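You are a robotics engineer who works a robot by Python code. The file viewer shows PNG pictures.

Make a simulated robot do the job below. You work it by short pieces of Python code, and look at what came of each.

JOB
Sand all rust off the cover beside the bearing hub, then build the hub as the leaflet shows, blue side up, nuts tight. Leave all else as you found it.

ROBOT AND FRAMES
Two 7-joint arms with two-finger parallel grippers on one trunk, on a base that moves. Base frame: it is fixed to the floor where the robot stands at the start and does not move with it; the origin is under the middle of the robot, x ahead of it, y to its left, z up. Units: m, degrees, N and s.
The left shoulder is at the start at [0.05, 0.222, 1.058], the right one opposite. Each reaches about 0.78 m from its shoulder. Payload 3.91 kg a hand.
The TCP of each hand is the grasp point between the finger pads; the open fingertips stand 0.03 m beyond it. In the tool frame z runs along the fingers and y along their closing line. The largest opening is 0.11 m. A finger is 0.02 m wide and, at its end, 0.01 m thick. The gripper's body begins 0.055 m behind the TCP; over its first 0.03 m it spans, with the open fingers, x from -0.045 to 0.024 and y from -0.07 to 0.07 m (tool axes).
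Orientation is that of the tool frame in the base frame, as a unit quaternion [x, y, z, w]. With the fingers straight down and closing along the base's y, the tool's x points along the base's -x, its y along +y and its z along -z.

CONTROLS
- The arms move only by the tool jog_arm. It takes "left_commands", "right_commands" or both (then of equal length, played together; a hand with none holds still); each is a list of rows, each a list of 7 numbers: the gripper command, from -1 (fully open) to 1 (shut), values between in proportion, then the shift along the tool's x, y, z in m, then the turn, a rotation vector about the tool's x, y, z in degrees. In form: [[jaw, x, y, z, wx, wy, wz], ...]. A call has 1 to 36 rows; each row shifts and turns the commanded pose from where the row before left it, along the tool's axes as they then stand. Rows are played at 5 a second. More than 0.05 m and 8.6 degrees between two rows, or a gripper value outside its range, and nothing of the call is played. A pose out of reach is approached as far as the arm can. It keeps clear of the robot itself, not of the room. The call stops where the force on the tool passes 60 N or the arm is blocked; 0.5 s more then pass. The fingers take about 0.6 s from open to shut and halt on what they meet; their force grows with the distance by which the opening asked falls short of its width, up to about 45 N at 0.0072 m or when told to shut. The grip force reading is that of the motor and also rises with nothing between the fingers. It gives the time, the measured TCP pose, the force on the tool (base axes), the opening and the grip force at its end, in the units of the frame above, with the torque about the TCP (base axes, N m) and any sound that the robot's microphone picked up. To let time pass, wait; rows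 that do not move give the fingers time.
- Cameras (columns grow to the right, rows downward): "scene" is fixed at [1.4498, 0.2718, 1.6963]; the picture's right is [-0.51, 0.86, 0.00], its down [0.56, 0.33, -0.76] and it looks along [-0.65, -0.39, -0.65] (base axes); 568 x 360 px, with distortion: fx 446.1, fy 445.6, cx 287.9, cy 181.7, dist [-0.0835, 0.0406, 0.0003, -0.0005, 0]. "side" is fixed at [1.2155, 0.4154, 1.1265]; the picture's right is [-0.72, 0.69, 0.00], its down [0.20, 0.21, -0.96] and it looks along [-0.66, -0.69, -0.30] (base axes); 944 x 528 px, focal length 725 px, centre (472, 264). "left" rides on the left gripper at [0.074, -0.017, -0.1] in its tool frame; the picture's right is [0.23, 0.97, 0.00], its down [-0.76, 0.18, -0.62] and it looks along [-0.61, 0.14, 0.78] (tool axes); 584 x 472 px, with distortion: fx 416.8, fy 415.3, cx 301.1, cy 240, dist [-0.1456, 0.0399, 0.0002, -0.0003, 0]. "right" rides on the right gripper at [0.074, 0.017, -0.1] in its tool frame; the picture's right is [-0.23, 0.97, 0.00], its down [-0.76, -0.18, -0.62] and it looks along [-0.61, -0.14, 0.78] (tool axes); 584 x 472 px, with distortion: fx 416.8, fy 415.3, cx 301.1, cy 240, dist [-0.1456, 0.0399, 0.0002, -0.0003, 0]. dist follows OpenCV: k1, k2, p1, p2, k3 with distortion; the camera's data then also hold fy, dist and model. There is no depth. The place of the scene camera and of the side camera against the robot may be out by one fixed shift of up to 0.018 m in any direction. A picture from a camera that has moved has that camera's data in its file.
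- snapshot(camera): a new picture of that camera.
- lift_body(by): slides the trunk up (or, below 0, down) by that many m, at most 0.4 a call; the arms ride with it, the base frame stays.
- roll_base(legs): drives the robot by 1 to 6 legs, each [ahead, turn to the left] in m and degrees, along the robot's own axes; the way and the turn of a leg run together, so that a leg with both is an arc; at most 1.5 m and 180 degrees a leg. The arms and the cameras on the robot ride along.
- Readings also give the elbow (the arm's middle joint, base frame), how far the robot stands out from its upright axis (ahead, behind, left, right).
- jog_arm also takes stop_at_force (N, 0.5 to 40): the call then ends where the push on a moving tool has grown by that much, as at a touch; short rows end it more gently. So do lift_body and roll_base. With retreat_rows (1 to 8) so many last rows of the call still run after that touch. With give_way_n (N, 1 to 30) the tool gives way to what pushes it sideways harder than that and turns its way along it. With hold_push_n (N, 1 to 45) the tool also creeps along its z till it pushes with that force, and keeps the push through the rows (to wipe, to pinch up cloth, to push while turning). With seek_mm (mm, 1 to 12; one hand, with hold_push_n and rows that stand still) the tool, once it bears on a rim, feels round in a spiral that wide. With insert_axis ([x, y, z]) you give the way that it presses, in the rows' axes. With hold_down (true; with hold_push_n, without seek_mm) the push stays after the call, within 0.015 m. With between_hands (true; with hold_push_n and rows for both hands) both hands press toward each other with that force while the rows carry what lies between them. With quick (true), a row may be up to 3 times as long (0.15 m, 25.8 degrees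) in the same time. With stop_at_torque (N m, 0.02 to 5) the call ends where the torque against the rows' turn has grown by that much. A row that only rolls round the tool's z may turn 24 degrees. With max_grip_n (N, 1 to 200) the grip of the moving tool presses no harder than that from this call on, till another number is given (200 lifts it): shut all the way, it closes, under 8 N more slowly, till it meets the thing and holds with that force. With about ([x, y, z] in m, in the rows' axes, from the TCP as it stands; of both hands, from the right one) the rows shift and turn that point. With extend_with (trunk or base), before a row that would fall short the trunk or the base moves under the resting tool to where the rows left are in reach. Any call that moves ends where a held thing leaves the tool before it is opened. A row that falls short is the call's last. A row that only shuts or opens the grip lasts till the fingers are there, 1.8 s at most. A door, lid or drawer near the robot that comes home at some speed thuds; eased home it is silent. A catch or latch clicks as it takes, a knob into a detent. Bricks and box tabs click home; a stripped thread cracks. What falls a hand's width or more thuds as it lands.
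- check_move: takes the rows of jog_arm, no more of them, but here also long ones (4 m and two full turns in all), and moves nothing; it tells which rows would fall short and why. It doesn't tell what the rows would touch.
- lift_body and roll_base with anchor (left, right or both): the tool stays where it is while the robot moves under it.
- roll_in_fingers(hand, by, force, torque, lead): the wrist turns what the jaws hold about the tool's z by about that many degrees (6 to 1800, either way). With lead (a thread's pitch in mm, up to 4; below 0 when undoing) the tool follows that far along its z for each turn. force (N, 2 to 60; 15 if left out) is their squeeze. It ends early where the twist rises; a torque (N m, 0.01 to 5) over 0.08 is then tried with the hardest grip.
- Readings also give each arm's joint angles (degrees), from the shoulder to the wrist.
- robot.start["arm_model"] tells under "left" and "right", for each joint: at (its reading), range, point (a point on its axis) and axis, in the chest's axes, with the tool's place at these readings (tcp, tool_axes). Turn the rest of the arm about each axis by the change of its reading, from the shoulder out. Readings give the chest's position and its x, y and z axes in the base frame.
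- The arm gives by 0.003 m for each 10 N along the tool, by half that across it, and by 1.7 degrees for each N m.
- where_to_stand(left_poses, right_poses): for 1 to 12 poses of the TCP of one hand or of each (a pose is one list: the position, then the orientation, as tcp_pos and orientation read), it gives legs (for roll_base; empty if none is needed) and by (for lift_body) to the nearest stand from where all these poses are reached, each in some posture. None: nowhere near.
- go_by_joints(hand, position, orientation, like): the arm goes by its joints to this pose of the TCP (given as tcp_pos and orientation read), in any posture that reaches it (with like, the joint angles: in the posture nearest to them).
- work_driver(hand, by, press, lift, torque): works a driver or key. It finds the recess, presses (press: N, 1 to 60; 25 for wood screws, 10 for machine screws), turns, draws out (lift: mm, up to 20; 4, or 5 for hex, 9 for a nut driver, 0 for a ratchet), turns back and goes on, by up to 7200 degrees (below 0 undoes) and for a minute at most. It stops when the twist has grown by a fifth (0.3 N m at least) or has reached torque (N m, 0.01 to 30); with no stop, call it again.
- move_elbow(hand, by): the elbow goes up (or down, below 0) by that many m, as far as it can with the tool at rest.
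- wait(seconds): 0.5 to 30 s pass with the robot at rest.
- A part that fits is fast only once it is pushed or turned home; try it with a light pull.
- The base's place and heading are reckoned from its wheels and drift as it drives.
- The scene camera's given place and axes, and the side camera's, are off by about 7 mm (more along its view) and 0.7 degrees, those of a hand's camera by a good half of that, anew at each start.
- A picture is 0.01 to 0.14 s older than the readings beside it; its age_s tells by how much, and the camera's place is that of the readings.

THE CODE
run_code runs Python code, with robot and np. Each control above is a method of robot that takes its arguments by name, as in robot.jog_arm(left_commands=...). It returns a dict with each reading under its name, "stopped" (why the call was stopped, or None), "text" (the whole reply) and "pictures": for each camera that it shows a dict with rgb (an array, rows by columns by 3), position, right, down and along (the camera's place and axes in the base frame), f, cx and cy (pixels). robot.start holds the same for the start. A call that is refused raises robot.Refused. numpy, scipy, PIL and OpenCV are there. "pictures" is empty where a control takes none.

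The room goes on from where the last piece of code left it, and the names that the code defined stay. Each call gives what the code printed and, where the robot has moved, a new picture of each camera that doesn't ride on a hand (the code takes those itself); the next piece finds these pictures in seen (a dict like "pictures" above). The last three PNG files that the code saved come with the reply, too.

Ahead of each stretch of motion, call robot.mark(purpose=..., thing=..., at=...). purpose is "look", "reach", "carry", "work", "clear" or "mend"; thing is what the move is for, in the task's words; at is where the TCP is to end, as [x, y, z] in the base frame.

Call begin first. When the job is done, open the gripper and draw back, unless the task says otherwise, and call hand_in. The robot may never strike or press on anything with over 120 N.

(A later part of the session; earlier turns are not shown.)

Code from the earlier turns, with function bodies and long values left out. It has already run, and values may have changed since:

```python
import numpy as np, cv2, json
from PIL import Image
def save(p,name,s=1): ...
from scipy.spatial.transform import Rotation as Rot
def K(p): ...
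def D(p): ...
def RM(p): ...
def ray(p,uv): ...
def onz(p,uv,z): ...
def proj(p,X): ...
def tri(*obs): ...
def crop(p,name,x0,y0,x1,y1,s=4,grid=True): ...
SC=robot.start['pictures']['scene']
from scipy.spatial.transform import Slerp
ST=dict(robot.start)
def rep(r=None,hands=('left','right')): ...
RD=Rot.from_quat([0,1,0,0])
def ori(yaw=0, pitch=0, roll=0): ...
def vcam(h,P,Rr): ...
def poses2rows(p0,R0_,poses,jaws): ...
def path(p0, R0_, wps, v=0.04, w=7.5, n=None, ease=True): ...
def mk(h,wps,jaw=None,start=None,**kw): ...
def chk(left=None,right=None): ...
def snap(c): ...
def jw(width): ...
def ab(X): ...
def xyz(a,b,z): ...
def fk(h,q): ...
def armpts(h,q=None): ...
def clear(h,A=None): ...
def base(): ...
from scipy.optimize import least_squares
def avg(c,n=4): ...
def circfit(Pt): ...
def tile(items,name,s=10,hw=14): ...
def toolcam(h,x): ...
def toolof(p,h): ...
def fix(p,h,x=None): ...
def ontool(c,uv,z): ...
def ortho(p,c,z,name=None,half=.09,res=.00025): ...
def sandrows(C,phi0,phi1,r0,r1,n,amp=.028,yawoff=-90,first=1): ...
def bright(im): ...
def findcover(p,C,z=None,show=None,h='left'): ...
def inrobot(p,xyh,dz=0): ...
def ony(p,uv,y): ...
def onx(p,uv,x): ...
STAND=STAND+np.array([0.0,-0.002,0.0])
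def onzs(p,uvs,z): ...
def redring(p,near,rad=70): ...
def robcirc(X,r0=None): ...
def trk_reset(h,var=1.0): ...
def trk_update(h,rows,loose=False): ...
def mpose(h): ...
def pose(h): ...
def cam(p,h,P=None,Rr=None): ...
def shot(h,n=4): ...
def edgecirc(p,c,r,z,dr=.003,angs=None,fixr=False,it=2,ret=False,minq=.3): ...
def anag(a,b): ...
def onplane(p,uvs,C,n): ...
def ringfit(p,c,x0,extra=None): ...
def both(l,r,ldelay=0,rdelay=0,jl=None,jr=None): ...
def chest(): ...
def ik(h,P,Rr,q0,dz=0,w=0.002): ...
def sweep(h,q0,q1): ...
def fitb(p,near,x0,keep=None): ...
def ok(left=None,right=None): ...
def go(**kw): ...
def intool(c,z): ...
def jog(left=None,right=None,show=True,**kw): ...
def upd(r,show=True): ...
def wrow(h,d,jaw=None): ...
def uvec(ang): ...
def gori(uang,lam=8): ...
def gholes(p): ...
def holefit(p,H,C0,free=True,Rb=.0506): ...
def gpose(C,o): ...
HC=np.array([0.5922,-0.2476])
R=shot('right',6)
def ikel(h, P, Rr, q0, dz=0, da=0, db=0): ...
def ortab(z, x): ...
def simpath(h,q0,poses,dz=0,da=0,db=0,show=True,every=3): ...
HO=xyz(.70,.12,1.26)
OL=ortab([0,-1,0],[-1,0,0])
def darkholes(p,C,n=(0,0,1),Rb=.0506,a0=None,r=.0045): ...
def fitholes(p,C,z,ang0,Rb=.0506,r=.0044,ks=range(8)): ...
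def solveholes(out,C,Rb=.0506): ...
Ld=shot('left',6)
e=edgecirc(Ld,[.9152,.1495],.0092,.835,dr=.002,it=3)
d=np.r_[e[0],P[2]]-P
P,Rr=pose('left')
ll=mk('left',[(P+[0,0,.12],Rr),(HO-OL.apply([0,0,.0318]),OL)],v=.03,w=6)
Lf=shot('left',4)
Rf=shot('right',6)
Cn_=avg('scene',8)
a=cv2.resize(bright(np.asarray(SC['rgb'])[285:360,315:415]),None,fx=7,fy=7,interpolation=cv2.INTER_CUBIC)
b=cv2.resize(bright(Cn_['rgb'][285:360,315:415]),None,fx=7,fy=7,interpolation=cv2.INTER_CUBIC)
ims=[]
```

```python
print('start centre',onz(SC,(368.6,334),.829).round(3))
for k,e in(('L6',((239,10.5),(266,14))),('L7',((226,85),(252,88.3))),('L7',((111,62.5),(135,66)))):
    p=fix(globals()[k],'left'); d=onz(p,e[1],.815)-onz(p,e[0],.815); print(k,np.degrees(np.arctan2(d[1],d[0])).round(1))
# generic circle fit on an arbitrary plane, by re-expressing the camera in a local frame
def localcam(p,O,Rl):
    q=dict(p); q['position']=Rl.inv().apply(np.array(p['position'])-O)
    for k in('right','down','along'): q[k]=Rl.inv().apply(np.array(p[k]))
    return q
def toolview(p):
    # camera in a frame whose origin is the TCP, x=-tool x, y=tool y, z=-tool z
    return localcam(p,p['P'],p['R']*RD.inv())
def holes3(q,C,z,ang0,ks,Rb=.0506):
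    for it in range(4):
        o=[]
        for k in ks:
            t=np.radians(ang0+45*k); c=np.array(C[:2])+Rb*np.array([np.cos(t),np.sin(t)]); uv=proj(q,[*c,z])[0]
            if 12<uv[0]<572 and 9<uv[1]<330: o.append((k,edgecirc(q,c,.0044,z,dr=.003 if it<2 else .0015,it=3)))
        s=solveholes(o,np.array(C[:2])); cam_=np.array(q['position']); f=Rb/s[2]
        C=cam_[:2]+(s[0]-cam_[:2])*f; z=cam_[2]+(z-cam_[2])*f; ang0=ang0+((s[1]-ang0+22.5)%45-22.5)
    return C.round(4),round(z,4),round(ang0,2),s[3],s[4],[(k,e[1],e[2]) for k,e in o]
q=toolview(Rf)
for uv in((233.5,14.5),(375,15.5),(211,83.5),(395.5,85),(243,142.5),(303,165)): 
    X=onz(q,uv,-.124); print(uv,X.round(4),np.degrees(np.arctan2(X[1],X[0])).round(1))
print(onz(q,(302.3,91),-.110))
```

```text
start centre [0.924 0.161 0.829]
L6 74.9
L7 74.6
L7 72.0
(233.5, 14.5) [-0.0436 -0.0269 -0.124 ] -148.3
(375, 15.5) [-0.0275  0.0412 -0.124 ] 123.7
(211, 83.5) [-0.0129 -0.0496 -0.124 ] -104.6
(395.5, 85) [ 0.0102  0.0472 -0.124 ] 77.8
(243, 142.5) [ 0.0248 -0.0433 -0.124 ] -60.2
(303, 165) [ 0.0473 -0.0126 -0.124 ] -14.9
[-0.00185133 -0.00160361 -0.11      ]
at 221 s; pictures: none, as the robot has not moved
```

```python
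h3=holes3(q,[-.0015,-.0012],-.124,-14.5,[0,2,3,5,6,7]); print(h3)
C3,z3=h3[:2]
for z in(z3+.012,z3+.014,z3+.016): print(round(z,4),edgecirc(q,C3,.0093,z,dr=.002,it=3),edgecirc(q,C3,.026,z,dr=.002,it=3,angs=np.arange(-70,70,3.)))
crop(Rf,'a.png',240,20,365,150,7)
print(ab(pose('left')[0]),ab(pose('right')[0]))
```

```text
(array([-0.0003, -0.0016]), np.float64(-0.1271), np.float64(-13.33), 6, np.float64(0.00076), [(0, 0.00426, 108), (2, 0.00381, 93), (3, 0.00454, 91), (5, 0.00403, 105), (6, 0.00457, 120), (7, 0.00467, 108)])
-0.1151 (array([ 0.00014, -0.00233]), 0.01007, 93, 120) (array([-0.00071, -0.00167]), 0.02666, 42, 47)
-0.1131 (array([-0.00052, -0.00217]), 0.00998, 93, 120) (array([-0.00137, -0.00152]), 0.02642, 42, 47)
-0.1111 (array([-0.00118, -0.00201]), 0.00988, 95, 120) (array([-0.00201, -0.00136]), 0.02617, 42, 47)
[0.7    0.1521 1.2591] [ 0.6999 -0.0104  1.2599]
at 221 s; pictures: a.png
```

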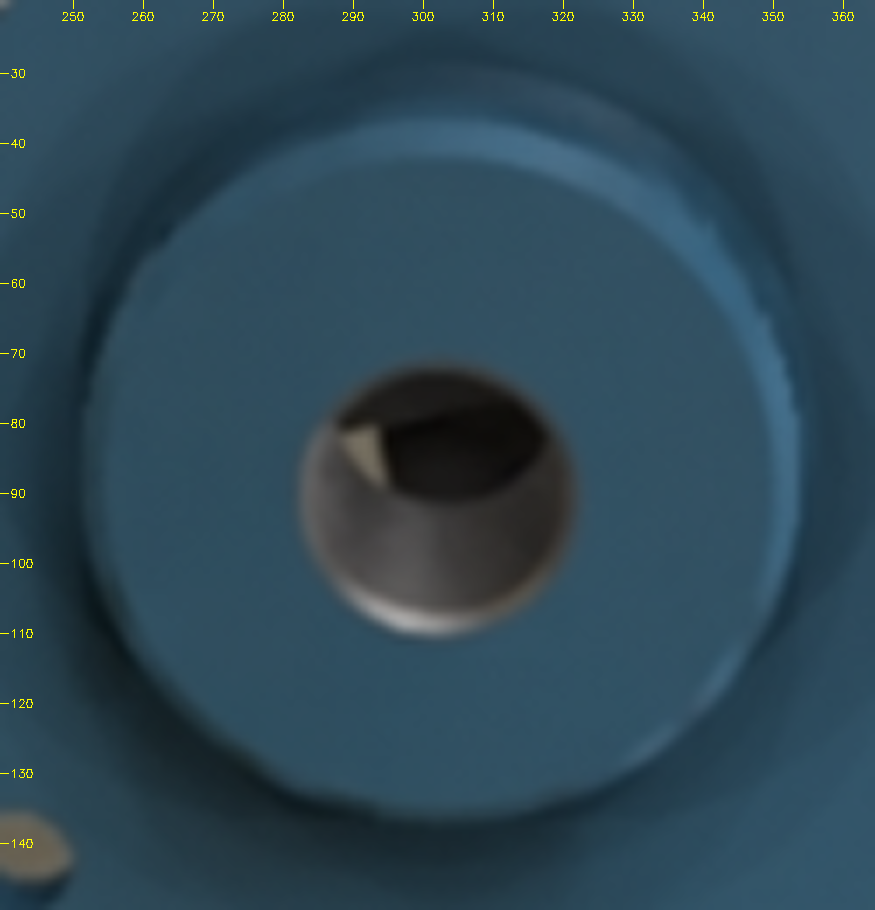

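```python
P,Rr=pose('right')
tg=P+Rr.apply([0,-.001,.086])
robot.mark(purpose='reach',thing='cover (blue boss)',at=[float(v) for v in P+Rr.apply([0,-.001,.093])])
rr=mk('right',[(tg,Rr)],v=.02,jaw=jw(.070)); r=go(right=rr)
Rg=shot('right',6); save(bright(Rg['rgb']),'b.png',2)
q=toolview(Rg); h3=holes3(q,[0,-.0005],-.039,-13.3,[0,2,3,4,5,6,7]); print(h3)
C3,z3=h3[:2]
for z in(z3+.010,z3+.012,z3+.014): print(round(z,4),edgecirc(q,C3,.0098,z,dr=.002,it=3))
crop(avg('scene',4),'a.png',220,20,380,130,6)
```

```text
t 222.8 stopped: None
  right [0.6814, -0.1732, 1.2603] [0.127, 0.696, 0.695, 0.125] F [-0.2, -0.7, -0.7] T [0.01, 0.03, -0.02] w 0.0697 g 0.0 J [65.4, 48.9, -32.7, 115.4, 132.9, -49.6, 59.5] elb [0.4309, -0.471, 1.0713]
  extra {"right joints allow a turn about the tool's z of": [130.0, -250.0], 'stops so far': 1}
  trk right [ 0.6821 -0.1732  1.2593] [ 2.044e+01  2.000e-02 -8.996e+01]
(array([ 0.0004, -0.002 ]), np.float64(-0.0414), np.float64(-13.21), 6, np.float64(0.00091), [(0, 0.00461, 120), (2, 0.00313, 71), (3, 0.00371, 97), (4, 0.00417, 77), (5, 0.00342, 101), (6, 0.00454, 105), (7, 0.0042, 94)])
-0.0314 (array([ 0.00133, -0.00268]), 0.00947, 80, 120)
-0.0294 (array([ 0.00114, -0.00263]), 0.01019, 113, 120)
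-0.0274 (array([ 3.00e-05, -2.36e-03]), 0.01003, 115, 120)
at 223 s; pictures: scene, side, b.png, a.png
```

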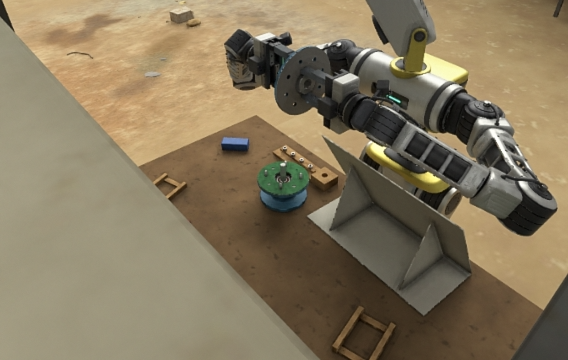

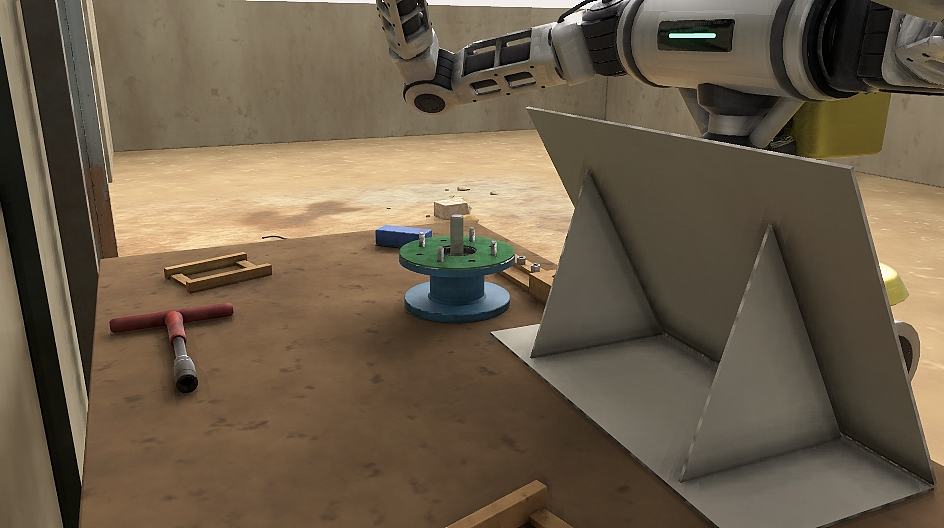

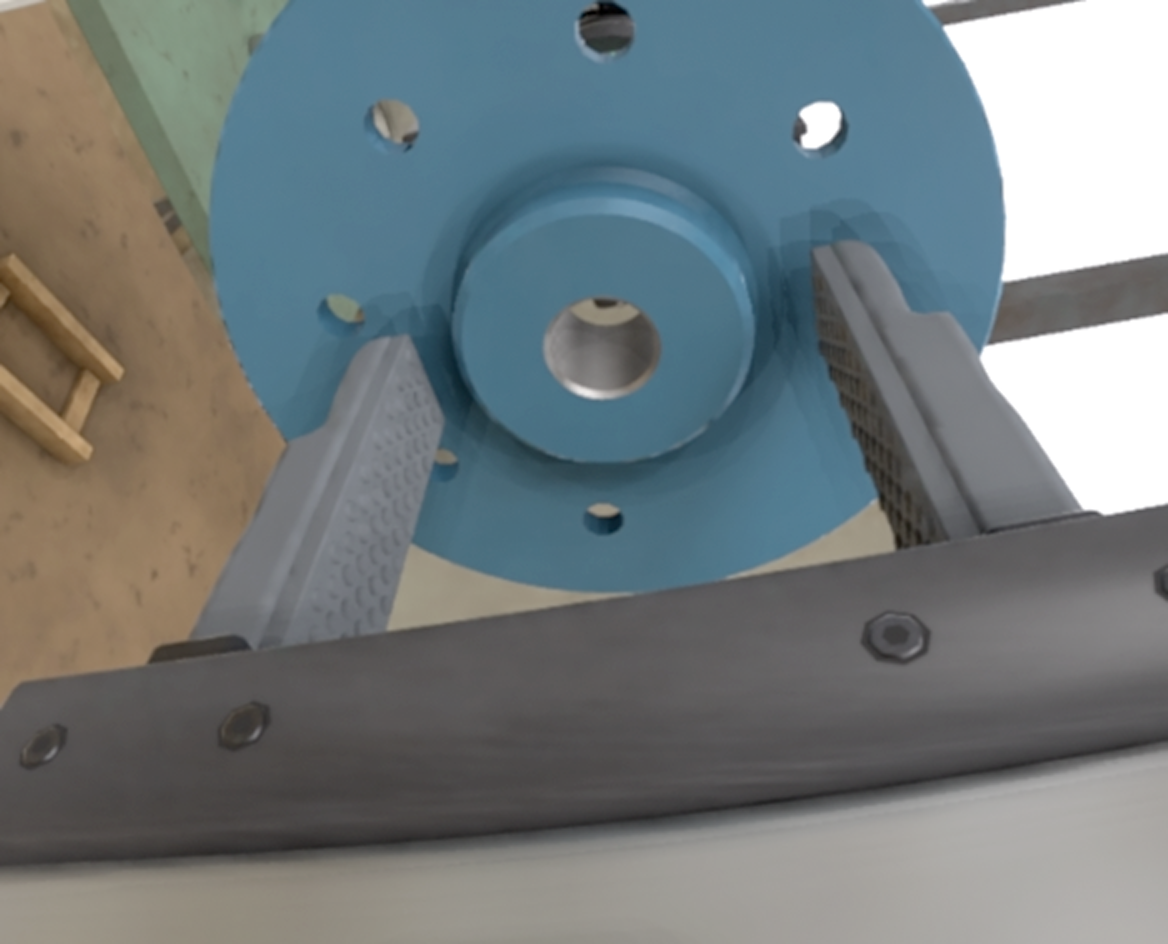

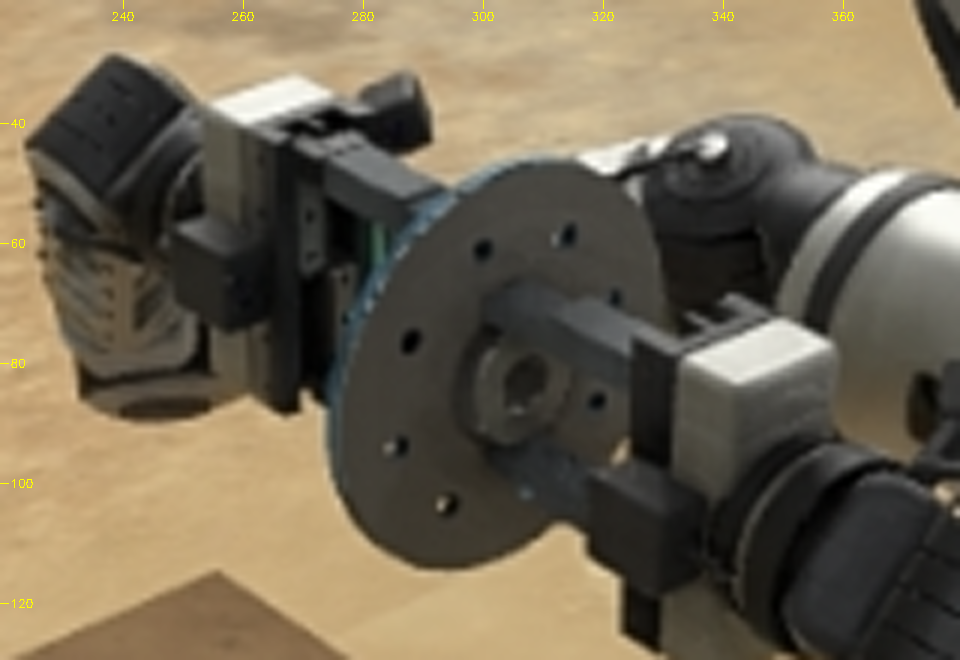

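```python
j=jw(.066)
r=jog(right=[[j,0,-.002,.004,0,0,0],[j,0,0,.003,0,0,0],[j,0,0,.002,0,0,0]],stop_at_force=3)
r=jog(right=[[1,0,0,0,0,0,0]]*2,max_grip_n=200)
print(r['left_contact_force'],r['left_ft_torque'],r['left_gripper_width'])
Rh=shot('right',6); save(bright(Rh['rgb']),'b.png',2)
q=toolview(Rh); h3=holes3(q,[0,0],-.032,-13.3,[0,3,4,5,6]); print(h3)
```

```text
t 224.2 stopped: None
  right [0.6854, -0.1658, 1.2575] [0.127, 0.695, 0.696, 0.124] F [-0.7, -2.4, 0.3] T [0.04, 0.03, 0.01] w 0.0658 g 0.1 J [65.7, 47.8, -34.0, 115.8, 131.3, -48.3, 60.2] elb [0.4353, -0.4692, 1.0688]
  extra {"right joints allow a turn about the tool's z of": [130.0, -250.0], 'stops so far': 1}
  trk right [ 0.6853 -0.165   1.2574] [ 2.044e+01  6.000e-02 -8.997e+01]
t 225.0 stopped: None
  right [0.684, -0.1636, 1.2576] [0.127, 0.694, 0.698, 0.126] F [-0.4, -2.5, 1.4] T [0.1, 0.03, 0.01] w 0.0533 g 44.7 J [65.7, 47.8, -34.0, 115.9, 131.2, -48.0, 60.2] elb [0.4353, -0.4692, 1.0688]
  extra {'left_mean force': [0.2, 1.06, -11.54], 'right_mean force': [-0.21, -1.55, 0.15], "right joints allow a turn about the tool's z of": [130.0, -250.0], 'stops so far': 1}
  trk right [ 0.685  -0.1647  1.2574] [ 2.047e+01  7.000e-02 -9.003e+01]
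[-0.3, 1.5, -10.9] [0.34, -0.19, -0.03] 0.0459
(array([-0.0001, -0.0001]), np.float64(-0.0324), np.float64(-13.02), 5, np.float64(0.00051), [(0, 0.00463, 120), (3, 0.00359, 94), (4, 0.00422, 67), (5, 0.00461, 101), (6, 0.00459, 113)])
at 225 s; pictures: scene, side, b.png
```

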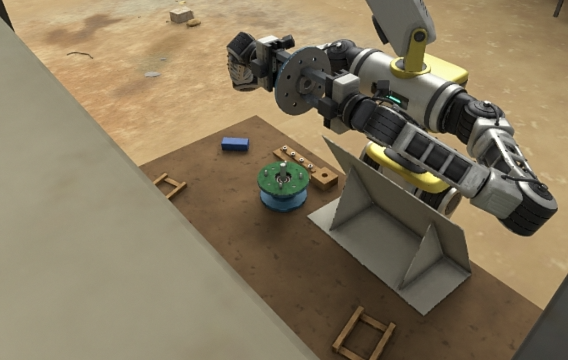

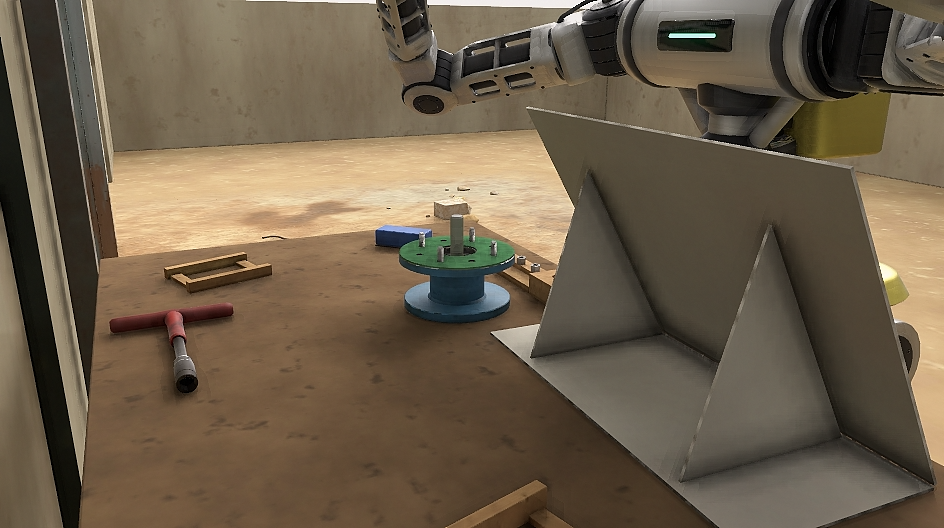

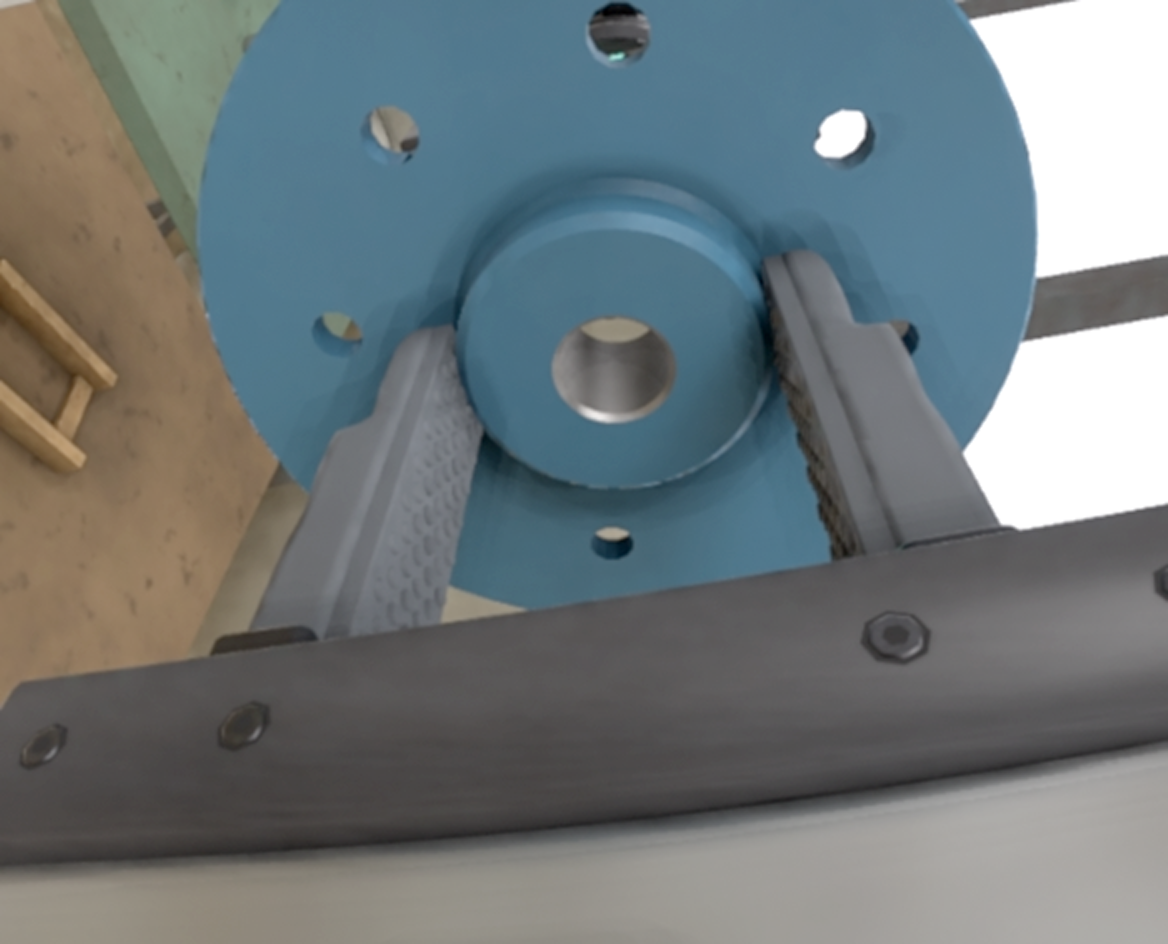

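```python
Pl,Rl=pose('left')
robot.mark(purpose='clear',thing='cover (left hand lets go)',at=[float(v) for v in Pl+Rl.apply([0,0,-.08])])
j=jw(.064)
r=jog(left=[[j,0,0,0,0,0,0],[j,0,0,0,0,0,0],[j,0,0,-.01,0,0,0],[j,0,0,-.025,0,0,0],[j,0,0,-.03,0,0,0],[j,0,0,-.015,0,0,0]])
print(r['right_contact_force'],r['right_ft_torque'],r['right_gripper_width']); trk_update('right',[])
Ri=shot('right',6); save(bright(Ri['rgb']),'b.png',1)
q=toolview(Ri); h3=holes3(q,[0,0],-.032,-13.3,[0,3,4,5,6]); print(h3)
P,Rr=pose('right'); OC=ori(35.6)
wps=[(xyz(.665,-.035,1.17),OC),(np.r_[HC,1.05],OC),(np.r_[HC,.985],OC)]
ps=path(P,Rr,wps,v=.03,w=6)
th=np.radians(np.arange(0,360,15)); rim=np.c_[.075*np.cos(th),.075*np.sin(th),np.full(24,.036)]
print([round(float(np.linalg.norm((p+o.apply(rim))[:,None]-STAND[None],axis=2).min()),3) for p,o in ps])
print(simpath('right',ST['right_joint angles'],ps,every=4))
```

```text
t 227.1 stopped: None
  left [0.7378, -0.0273, 1.2601] [-0.127, -0.694, 0.697, 0.128] F [-0.2, 0.2, 0.1] T [0.0, -0.02, 0.03] w 0.0639 g 0.0 J [86.0, 60.8, -61.7, 113.2, -19.1, 43.2, -144.5] elb [0.714, 0.3993, 1.1429]
  extra {"left joints allow a turn about the tool's z of": [60.0, -360.0], 'stops so far': 1}
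  trk left [ 0.7373 -0.0267  1.2596] [2.052e+01 5.000e-02 8.996e+01]
[0.2, 0.3, -4.4] [-0.33, 0.13, -0.01] 0.0533
(array([ 0.    , -0.0002]), np.float64(-0.0325), np.float64(-13.1), 5, np.float64(0.00068), [(0, 0.00465, 118), (3, 0.00371, 95), (4, 0.00426, 58), (5, 0.00457, 92), (6, 0.00457, 111)])
[0.139, 0.136, 0.133, 0.132, 0.134, 0.136, 0.141, 0.146, 0.152, 0.158, 0.161, 0.161, 0.154, 0.142, 0.129, 0.115, 0.101, 0.087, 0.072, 0.047, 0.033, 0.036, 0.044, 0.053, 0.057]
    3 [ 75.  48. -34. 104. 135. -75.  51.] 0.0 elb [ 0.58 -0.29  1.1 ] [0.281, 0.322, 0.215]
    7 [ 85.  45. -39.  96. 132. -98.  42.] 0.0 elb [ 0.6  -0.28  1.14] [0.28, 0.34, 0.21]
    11 [  92.   43.  -43.   96.  126. -114.   34.] 0.0 elb [ 0.6  -0.27  1.17] [0.279, 0.338, 0.198]
    15 [ 106.   47.  -64.  104.  122. -115.   22.] 0.0 elb [ 0.58 -0.28  1.21] [0.287, 0.335, 0.176]
    19 [ 107.   50.  -73.  119.  116. -110.   20.] 0.0 elb [ 0.57 -0.29  1.21] [0.288, 0.278, 0.129]
    23 [ 93.  54. -82. 132.  98. -96.  23.] 0.0 elb [ 0.57 -0.3   1.16] [0.287, 0.165, 0.103]
    24 [ 91.  54. -84. 132.  95. -95.  23.] 0.0 elb [ 0.57 -0.3   1.15] [0.287, 0.153, 0.103]
(array([ 90.9,  54.2, -83.7, 132.2,  95.1, -94.8,  22.9]), array([0.279, 0.153, 0.103]), np.float64(0.0), 0)
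at 227 s; pictures: scene, side, b.png
```

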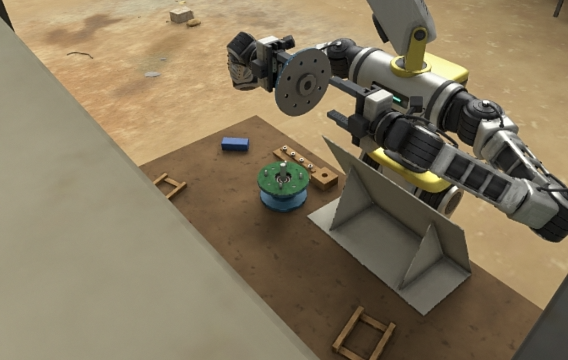

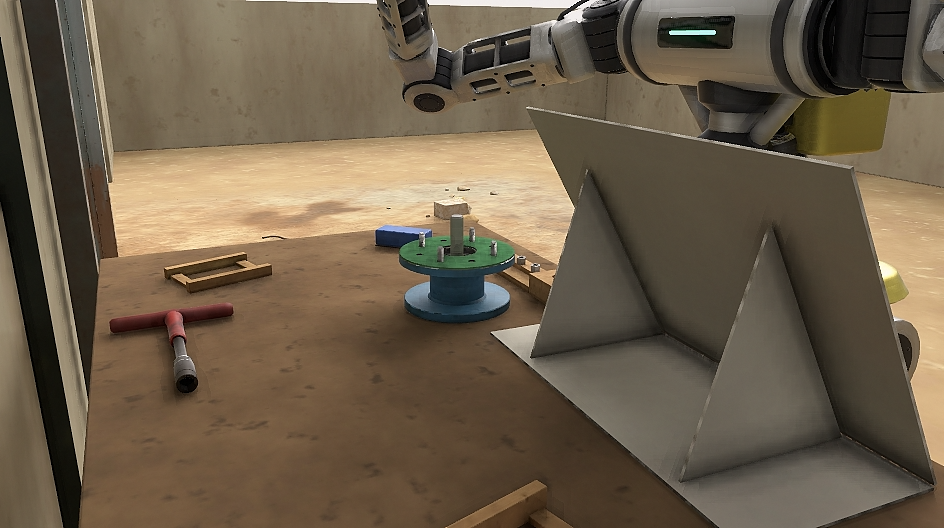

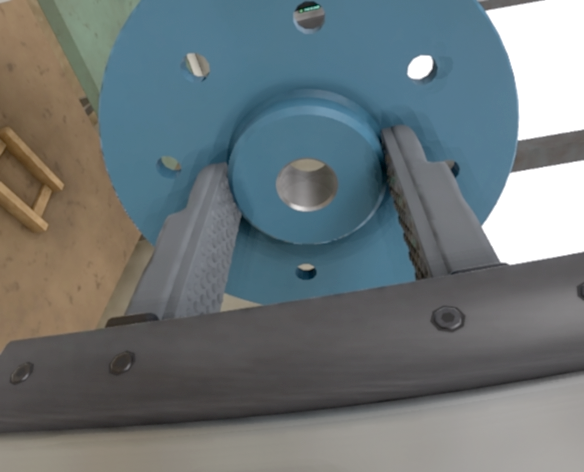

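```python
mid=Slerp([0,1],Rot.concatenate([Rr,OC]))(.8)
wps=[(xyz(.675,-.05,1.14),mid),(np.r_[HC,1.03],OC),(np.r_[HC,.974],OC)]
ps=path(P,Rr,wps,v=.03,w=6)
print([round(float(np.linalg.norm((p+o.apply(rim))[:,None]-STAND[None],axis=2).min()),3) for p,o in ps])
print(simpath('right',ST['right_joint angles'],ps,show=False))
robot.mark(purpose='carry',thing='cover',at=[float(HC[0]),float(HC[1]),.908])
r=go(right=mk('right',wps,v=.03,w=6))
S=avg('side',6); Rj=shot('right',6); crop(S,'a.png',390,150,530,280,7); save(bright(Rj['rgb']),'b.png',2)
q=toolview(Rj); h3=holes3(q,[0,0],-.032,-13.3,[0,3,4,5,6]); print(h3)
```

```text
[0.14, 0.136, 0.134, 0.134, 0.136, 0.14, 0.146, 0.15, 0.154, 0.153, 0.146, 0.132, 0.116, 0.098, 0.081, 0.055, 0.037, 0.038, 0.048, 0.056, 0.061]
(array([  70.2,   51. ,  -63.5,  132.4,   88. , -106.3,   23. ]), array([0.281, 0.145, 0.103]), np.float64(0.0), 0)
t 231.8 stopped: None
  right [0.5907, -0.246, 0.9698] [-0.306, 0.952, 0.002, -0.002] F [-0.9, 0.0, -4.7] T [-0.01, 0.02, -0.02] w 0.0533 g 44.5 J [84.1, 53.6, -79.0, 132.7, 92.0, -97.0, 23.5] elb [0.4243, -0.481, 1.1242]
  extra {"right joints allow a turn about the tool's z of": [150.0, -190.0], 'stops so far': 1}
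  trk right [ 0.5918 -0.2471  0.9728] [-3.561e+01  2.000e-02 -5.000e-02]
(array([ 0.0003, -0.0001]), np.float64(-0.0322), np.float64(-13.4), 5, np.float64(0.00059), [(0, 0.00456, 120), (3, 0.00466, 116), (4, 0.00422, 77), (5, 0.00459, 118), (6, 0.00454, 112)])
at 232 s; pictures: scene, side, a.png, b.png
```

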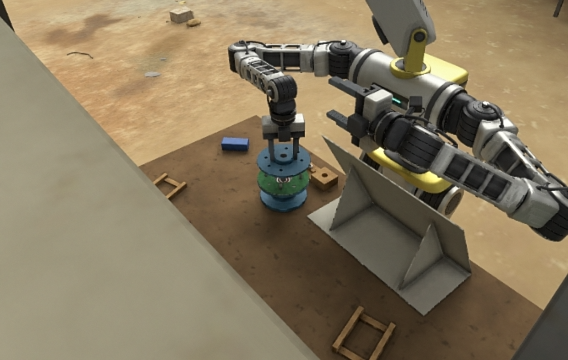

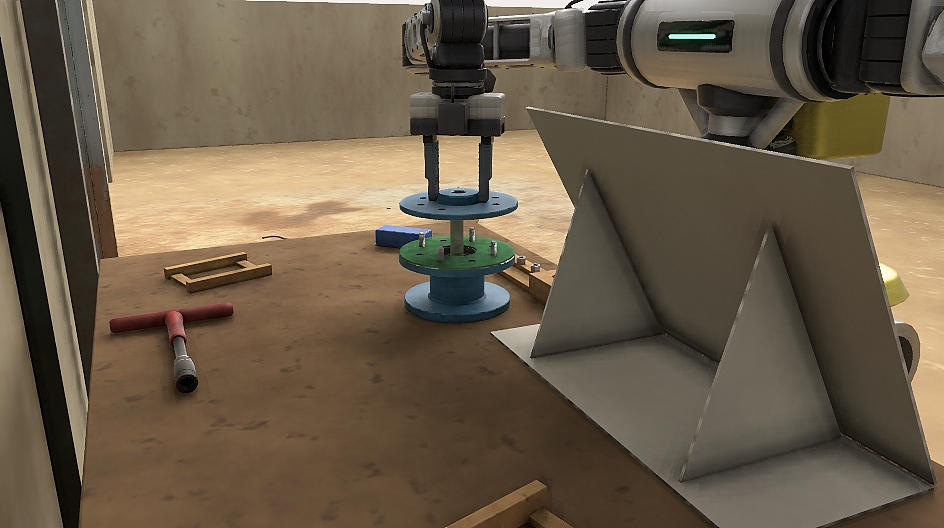

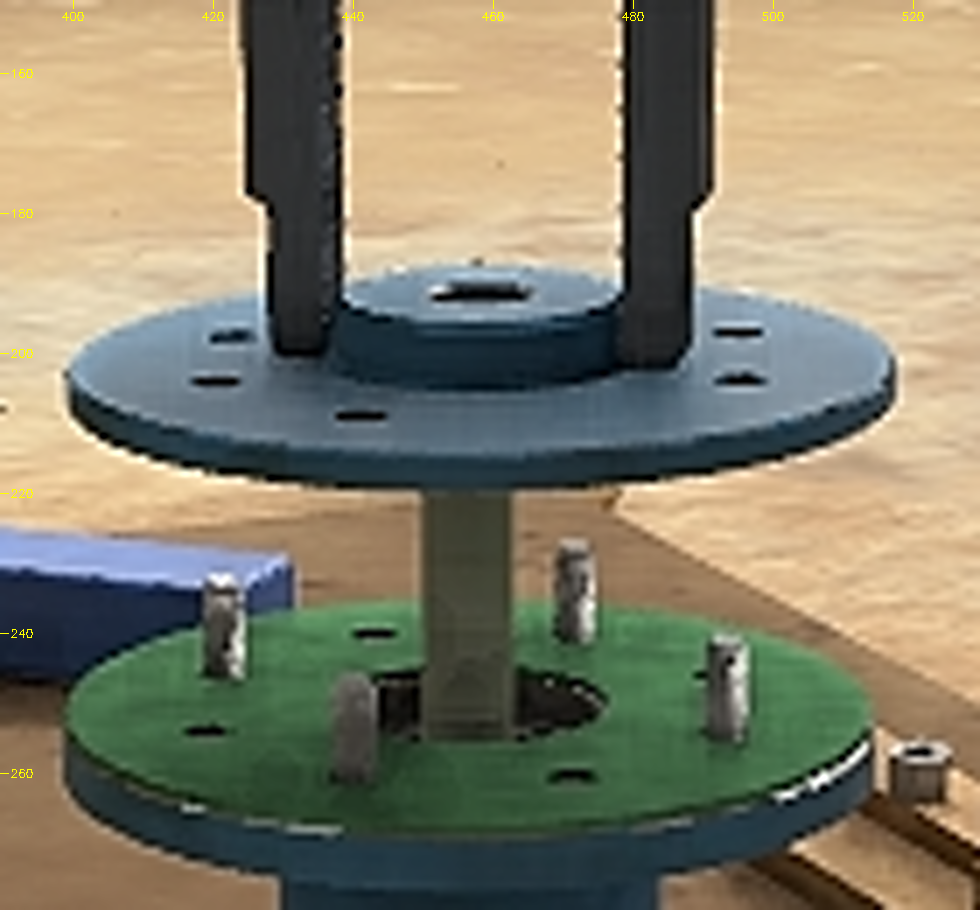

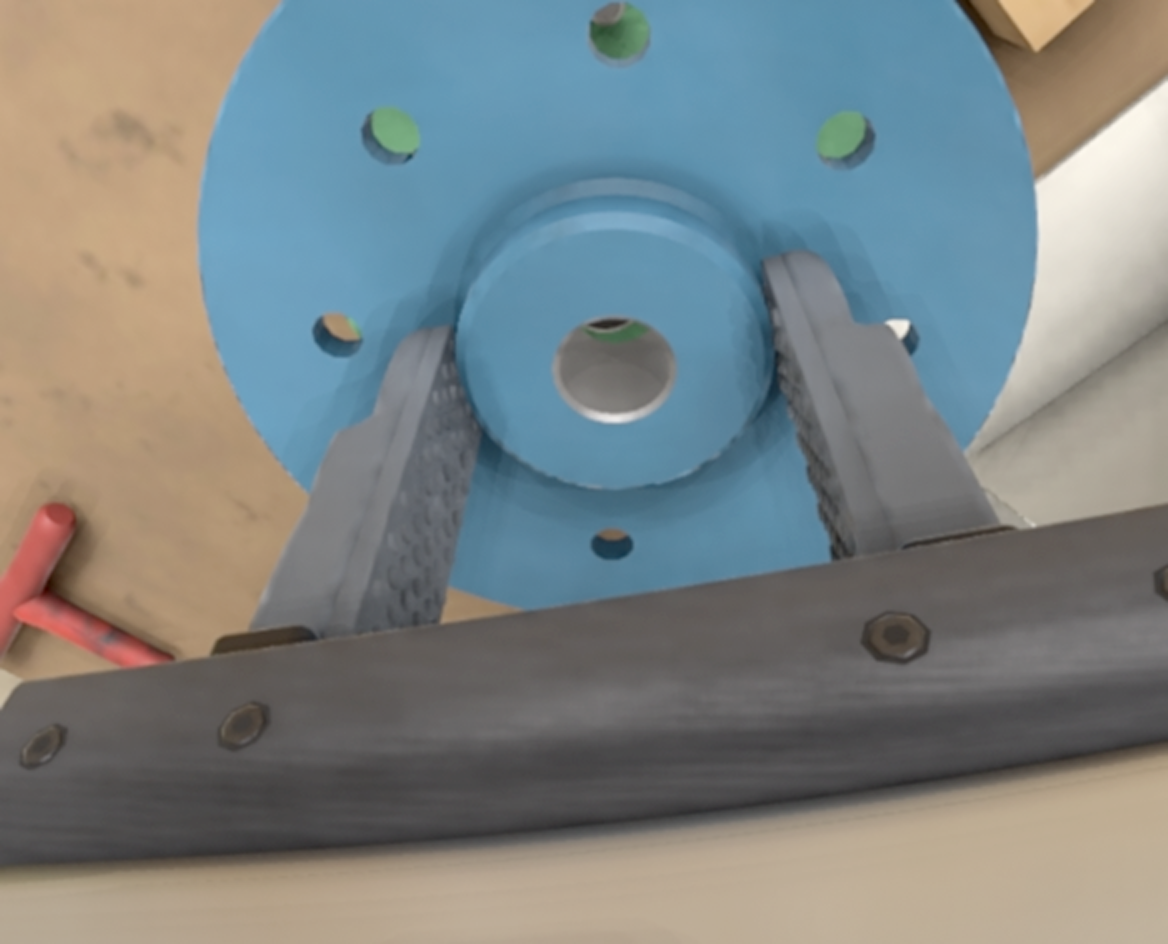

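```python
S=avg('side',10)
def subedge(p,row,u0,u1):
    g=np.asarray(p['rgb']).astype(float)[row,u0:u1+1]; d=np.linalg.norm(np.diff(g,axis=0),axis=1); i=d.argmax(); s=slice(max(i-1,0),i+2)
    return u0+.5+(np.arange(len(d))[s]*d[s]).sum()/d[s].sum()
print('cover',[(round(subedge(S,v,395,402),2),round(subedge(S,v,514,521),2)) for v in(203,204,205,206)])
print('hub',[(round(subedge(S,v,395,400),2),round(subedge(S,v,513,518),2)) for v in(254,255,256,257)])
for z in(.8695,.930,.935,.938):
    t=np.radians(np.arange(0,360,2)); uv=proj(S,np.c_[HC[0]+.0747*np.cos(t),HC[1]+.0747*np.sin(t),np.full(len(t),z)]); print(z,uv[:,0].min().round(2),uv[:,0].max().round(2),uv[:,1].min().round(2),uv[:,1].max().round(2))
crop(bright(Rj['rgb']),'a.png',288,0,332,38,20); crop(bright(Rj['rgb']),'b.png',280,148,336,180,18)
crop(S,'c.png',440,180,475,275,10)
```

```text
cover [(np.float64(398.84), np.float64(517.17)), (np.float64(398.64), np.float64(517.48)), (np.float64(399.36), np.float64(517.42)), (np.float64(399.31), np.float64(517.5))]
hub [(np.float64(398.7), np.float64(514.65)), (np.float64(398.85), np.float64(514.19)), (np.float64(398.59), np.float64(513.89)), (np.float64(398.58), np.float64(513.98))]
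0.8695 407.97 522.92 231.05 262.4
0.93 406.73 523.91 188.5 213.4
0.935 406.62 524.0 184.91 209.26
0.938 406.56 524.05 182.75 206.77
at 232 s; pictures: a.png, b.png, c.png
```

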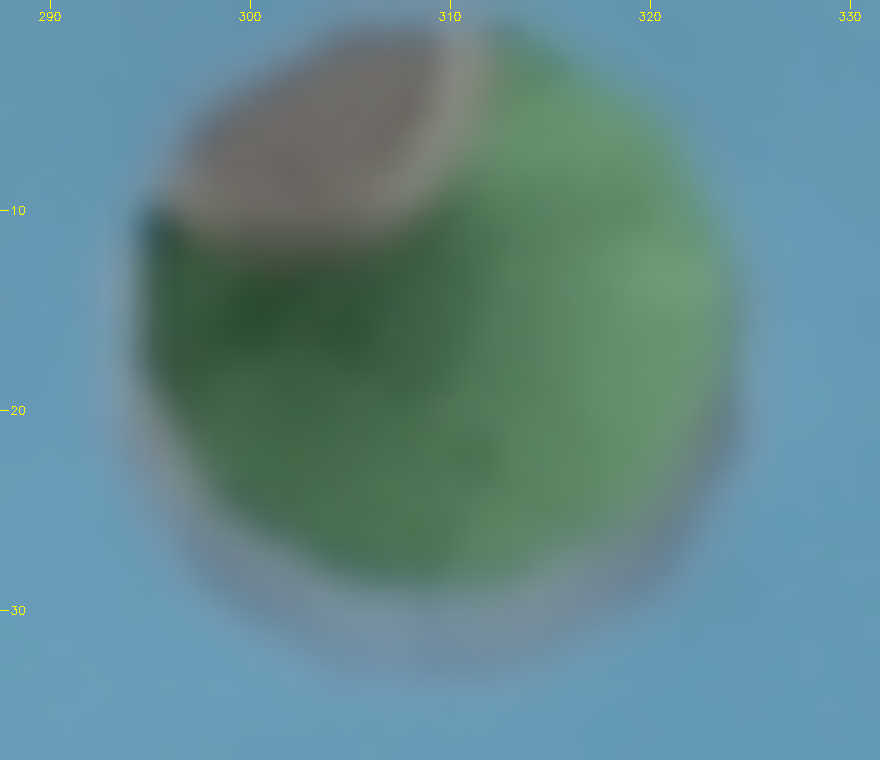

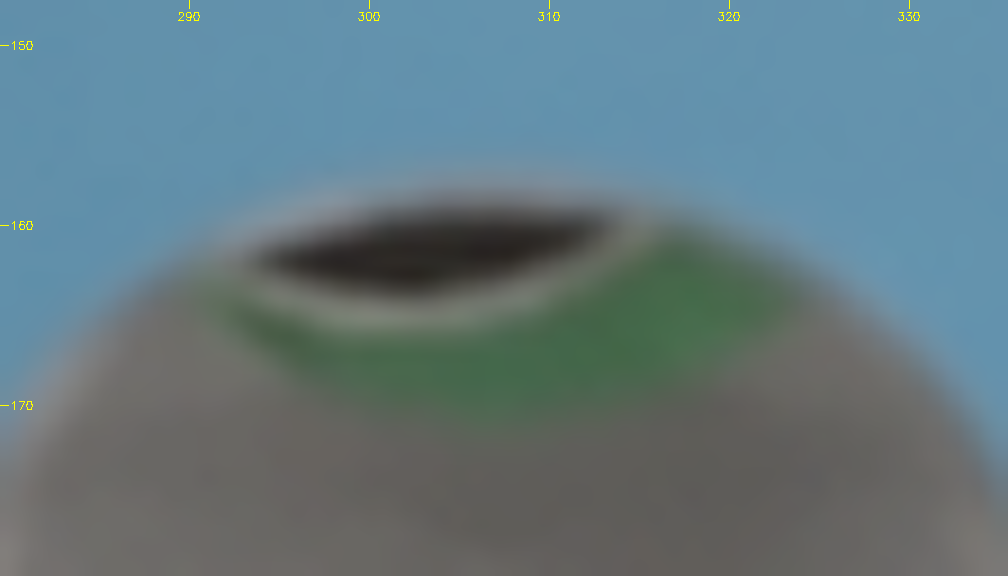

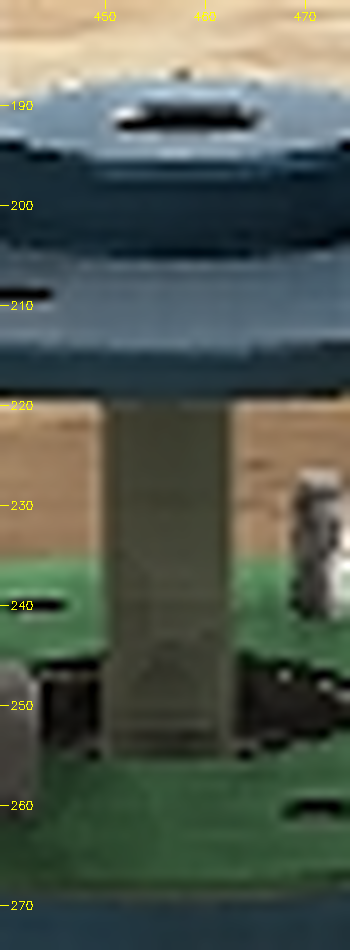

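```python
q=toolview(Rj); Rw=Rj['R']*RD.inv()
st=onz(q,(302.7,4.3),-.078); sh=np.array([onz(q,uv,-.050) for uv in((294,161.8),(297,163.3),(302,164.3),(308,162.9),(313,160.3))])
s=least_squares(lambda c:np.linalg.norm(sh[:,:2]-c,axis=1)-.0070,[0,0.]); print('shaft',s.x.round(4),s.fun.round(4))
t=np.radians(180-13.2); print('stud',st.round(4),'minus hole',(st[:2]-np.array([.0002,-.0001])-.0506*np.array([np.cos(t),np.sin(t)])).round(4))
for d in(s.x,st[:2]-np.array([.0002,-.0001])-.0506*np.array([np.cos(t),np.sin(t)])):
    w=Rw.apply([*d,0]); print(w.round(4),'along side-right',(w[:2]@[-.72,.69]).round(4))
# shaft flat radius from earlier
print(edgecirc(R,[.5925,-.2476],.007,.917,dr=.002))
```

```text
shaft [ 0.0009 -0.0022] [-0.0001  0.      0.0002 -0.     -0.0001]
stud [-0.0465  0.0089 -0.078 ] minus hole [ 0.0026 -0.0025]
[ 0.002  -0.0013 -0.    ] along side-right -0.0023
[ 0.0036 -0.0005 -0.    ] along side-right -0.0029
(array([ 0.59283, -0.24777]), 0.00712, 120, 120)
at 232 s; pictures: none, as the robot has not moved
```

```python
rows=[wrow('right',[.0025,-.0012,0]),wrow('right',[0,0,-.002])]+[wrow('right',[0,0,-.004])]*8+[wrow('right',[0,0,-.002])]
rows[0][6]=-0.2
r=jog(right=rows,stop_at_force=4)
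S=avg('side',8); Rk=shot('right',6); crop(S,'a.png',390,170,530,280,7); save(bright(Rk['rgb']),'b.png',2)
print('cover',[(round(subedge(S,v,395,402),2),round(subedge(S,v,512,521),2)) for v in(229,230,231,232,233)])
```

```text
t 234.3 stopped: None
  right [0.5931, -0.2482, 0.9351] [-0.306, 0.952, 0.002, -0.002] F [-0.5, 0.1, -4.2] T [0.02, -0.01, -0.02] w 0.0533 g 45.1 J [79.5, 54.0, -82.1, 132.0, 85.4, -93.8, 22.1] elb [0.4266, -0.4822, 1.107]
  extra {"right joints allow a turn about the tool's z of": [150.0, -190.0], 'stops so far': 1}
  trk right [ 0.594  -0.2483  0.9363] [-35.78   0.04  -0.08]
cover [(np.float64(396.8), np.float64(514.37)), (np.float64(396.85), np.float64(514.49)), (np.float64(396.15), np.float64(514.54)), (np.float64(396.81), np.float64(514.24)), (np.float64(396.76), np.float64(514.23))]
at 234 s; pictures: scene, side, a.png, b.png
```

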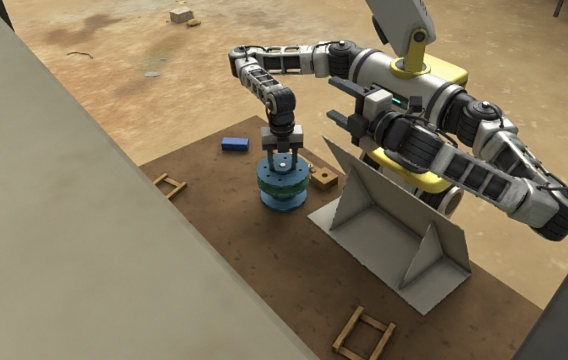

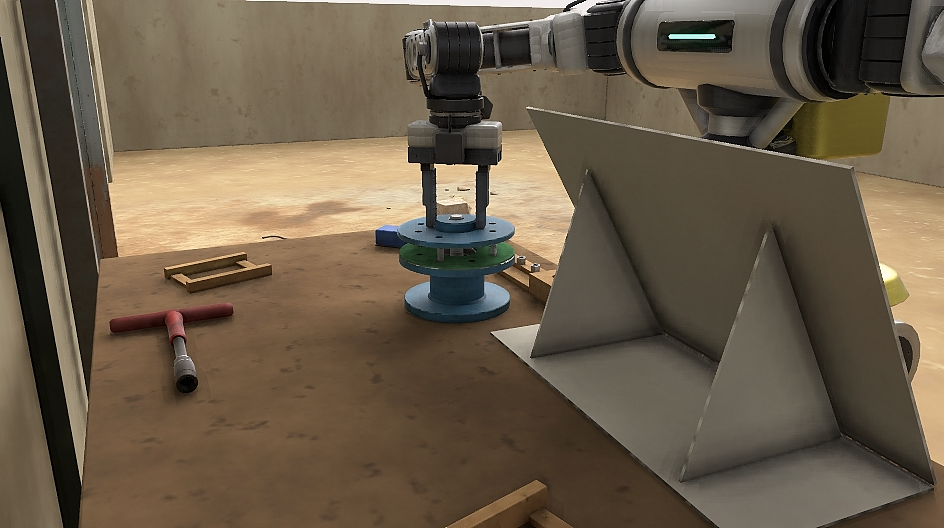

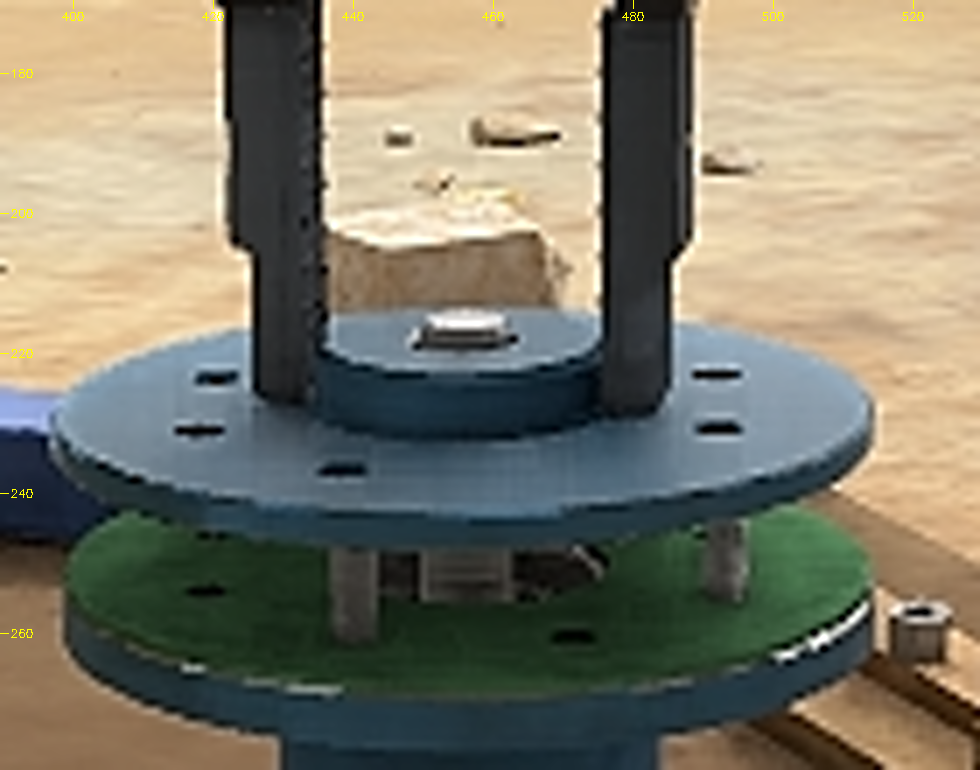

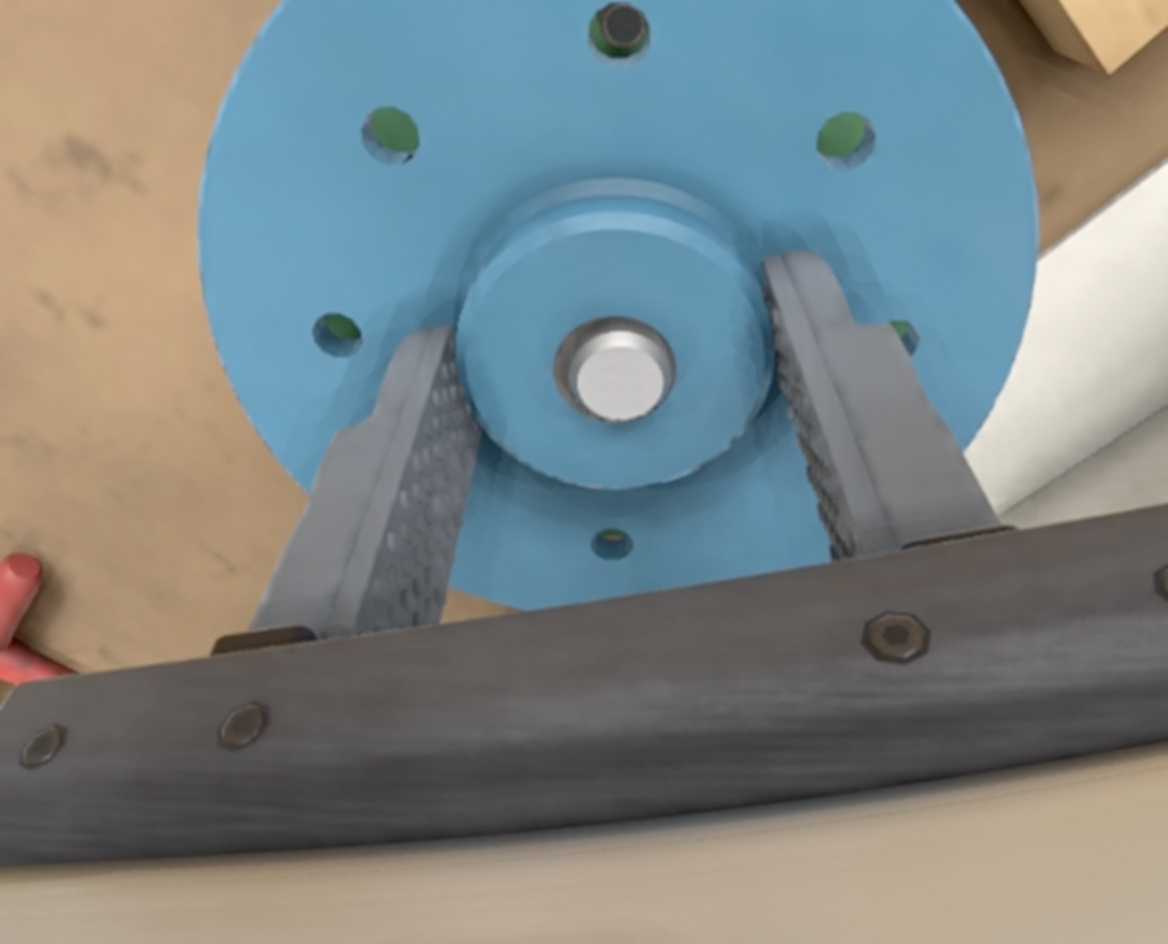

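```python
q=toolview(Rk); Rw=Rk['R']*RD.inv()
e=edgecirc(q,onz(q,(311.7,12.3),-.0425),.003,-.0425,dr=.001); hc=edgecirc(q,[-.049,.0115],.0045,-.0322,dr=.001); print(e,hc,e[0]-hc[0])
e2=edgecirc(q,[0,0],.0071,-.0145,dr=.002); h2=edgecirc(q,[0,0],.0100,-.0185,dr=.0012); print(e2,h2)
d=Rw.apply([*(e[0]-hc[0]),0]); print(d.round(4))
d=np.array([-.0005,.0006,0]) if np.linalg.norm(d)>.0015 else (d+np.array([-.0006,.0006,0]))/2
print(d)
r=jog(right=[wrow('right',d+[0,0,-.001])]+[wrow('right',[0,0,-.002])]*15,stop_at_force=7)
S=avg('side',8); Rl_=shot('right',6); crop(S,'a.png',390,170,530,280,7); save(bright(Rl_['rgb']),'b.png',2)
```

```text
(array([-0.04775,  0.01278]), 0.00334, 80, 97) (array([-0.04957,  0.01163]), 0.00423, 82, 90) [0.00182 0.00115]
(array([-0.00057,  0.00074]), 0.00691, 115, 120) (array([-0.0009 , -0.00016]), 0.01004, 104, 120)
[0.0008 0.002  0.    ]
[-0.0005  0.0006  0.    ]
t 238.3 stopped: stopped in row 16 (right hand): the force on the tool changed by as much as was asked; the commanded pose now lies on the row's line, as far along as the tool got
  right [0.5934, -0.2476, 0.911] [-0.307, 0.952, -0.004, 0.0] F [-0.6, 0.5, 0.6] T [0.05, -0.05, -0.02] w 0.0533 g 45.3 J [76.5, 53.8, -84.2, 132.0, 80.3, -91.8, 22.2] elb [0.4232, -0.4804, 1.0975]
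  extra {"right joints allow a turn about the tool's z of": [150.0, -190.0], 'stops so far': 1, 'stopped in row 16 (right hand)': "the force on the tool changed by as much as was asked; the commanded pose now lies on the row's line, as far along as the tool got"}
  trk right [ 0.5934 -0.2476  0.911 ] [-35.77   0.06  -0.  ]
at 238 s; pictures: scene, side, a.png, b.png
```

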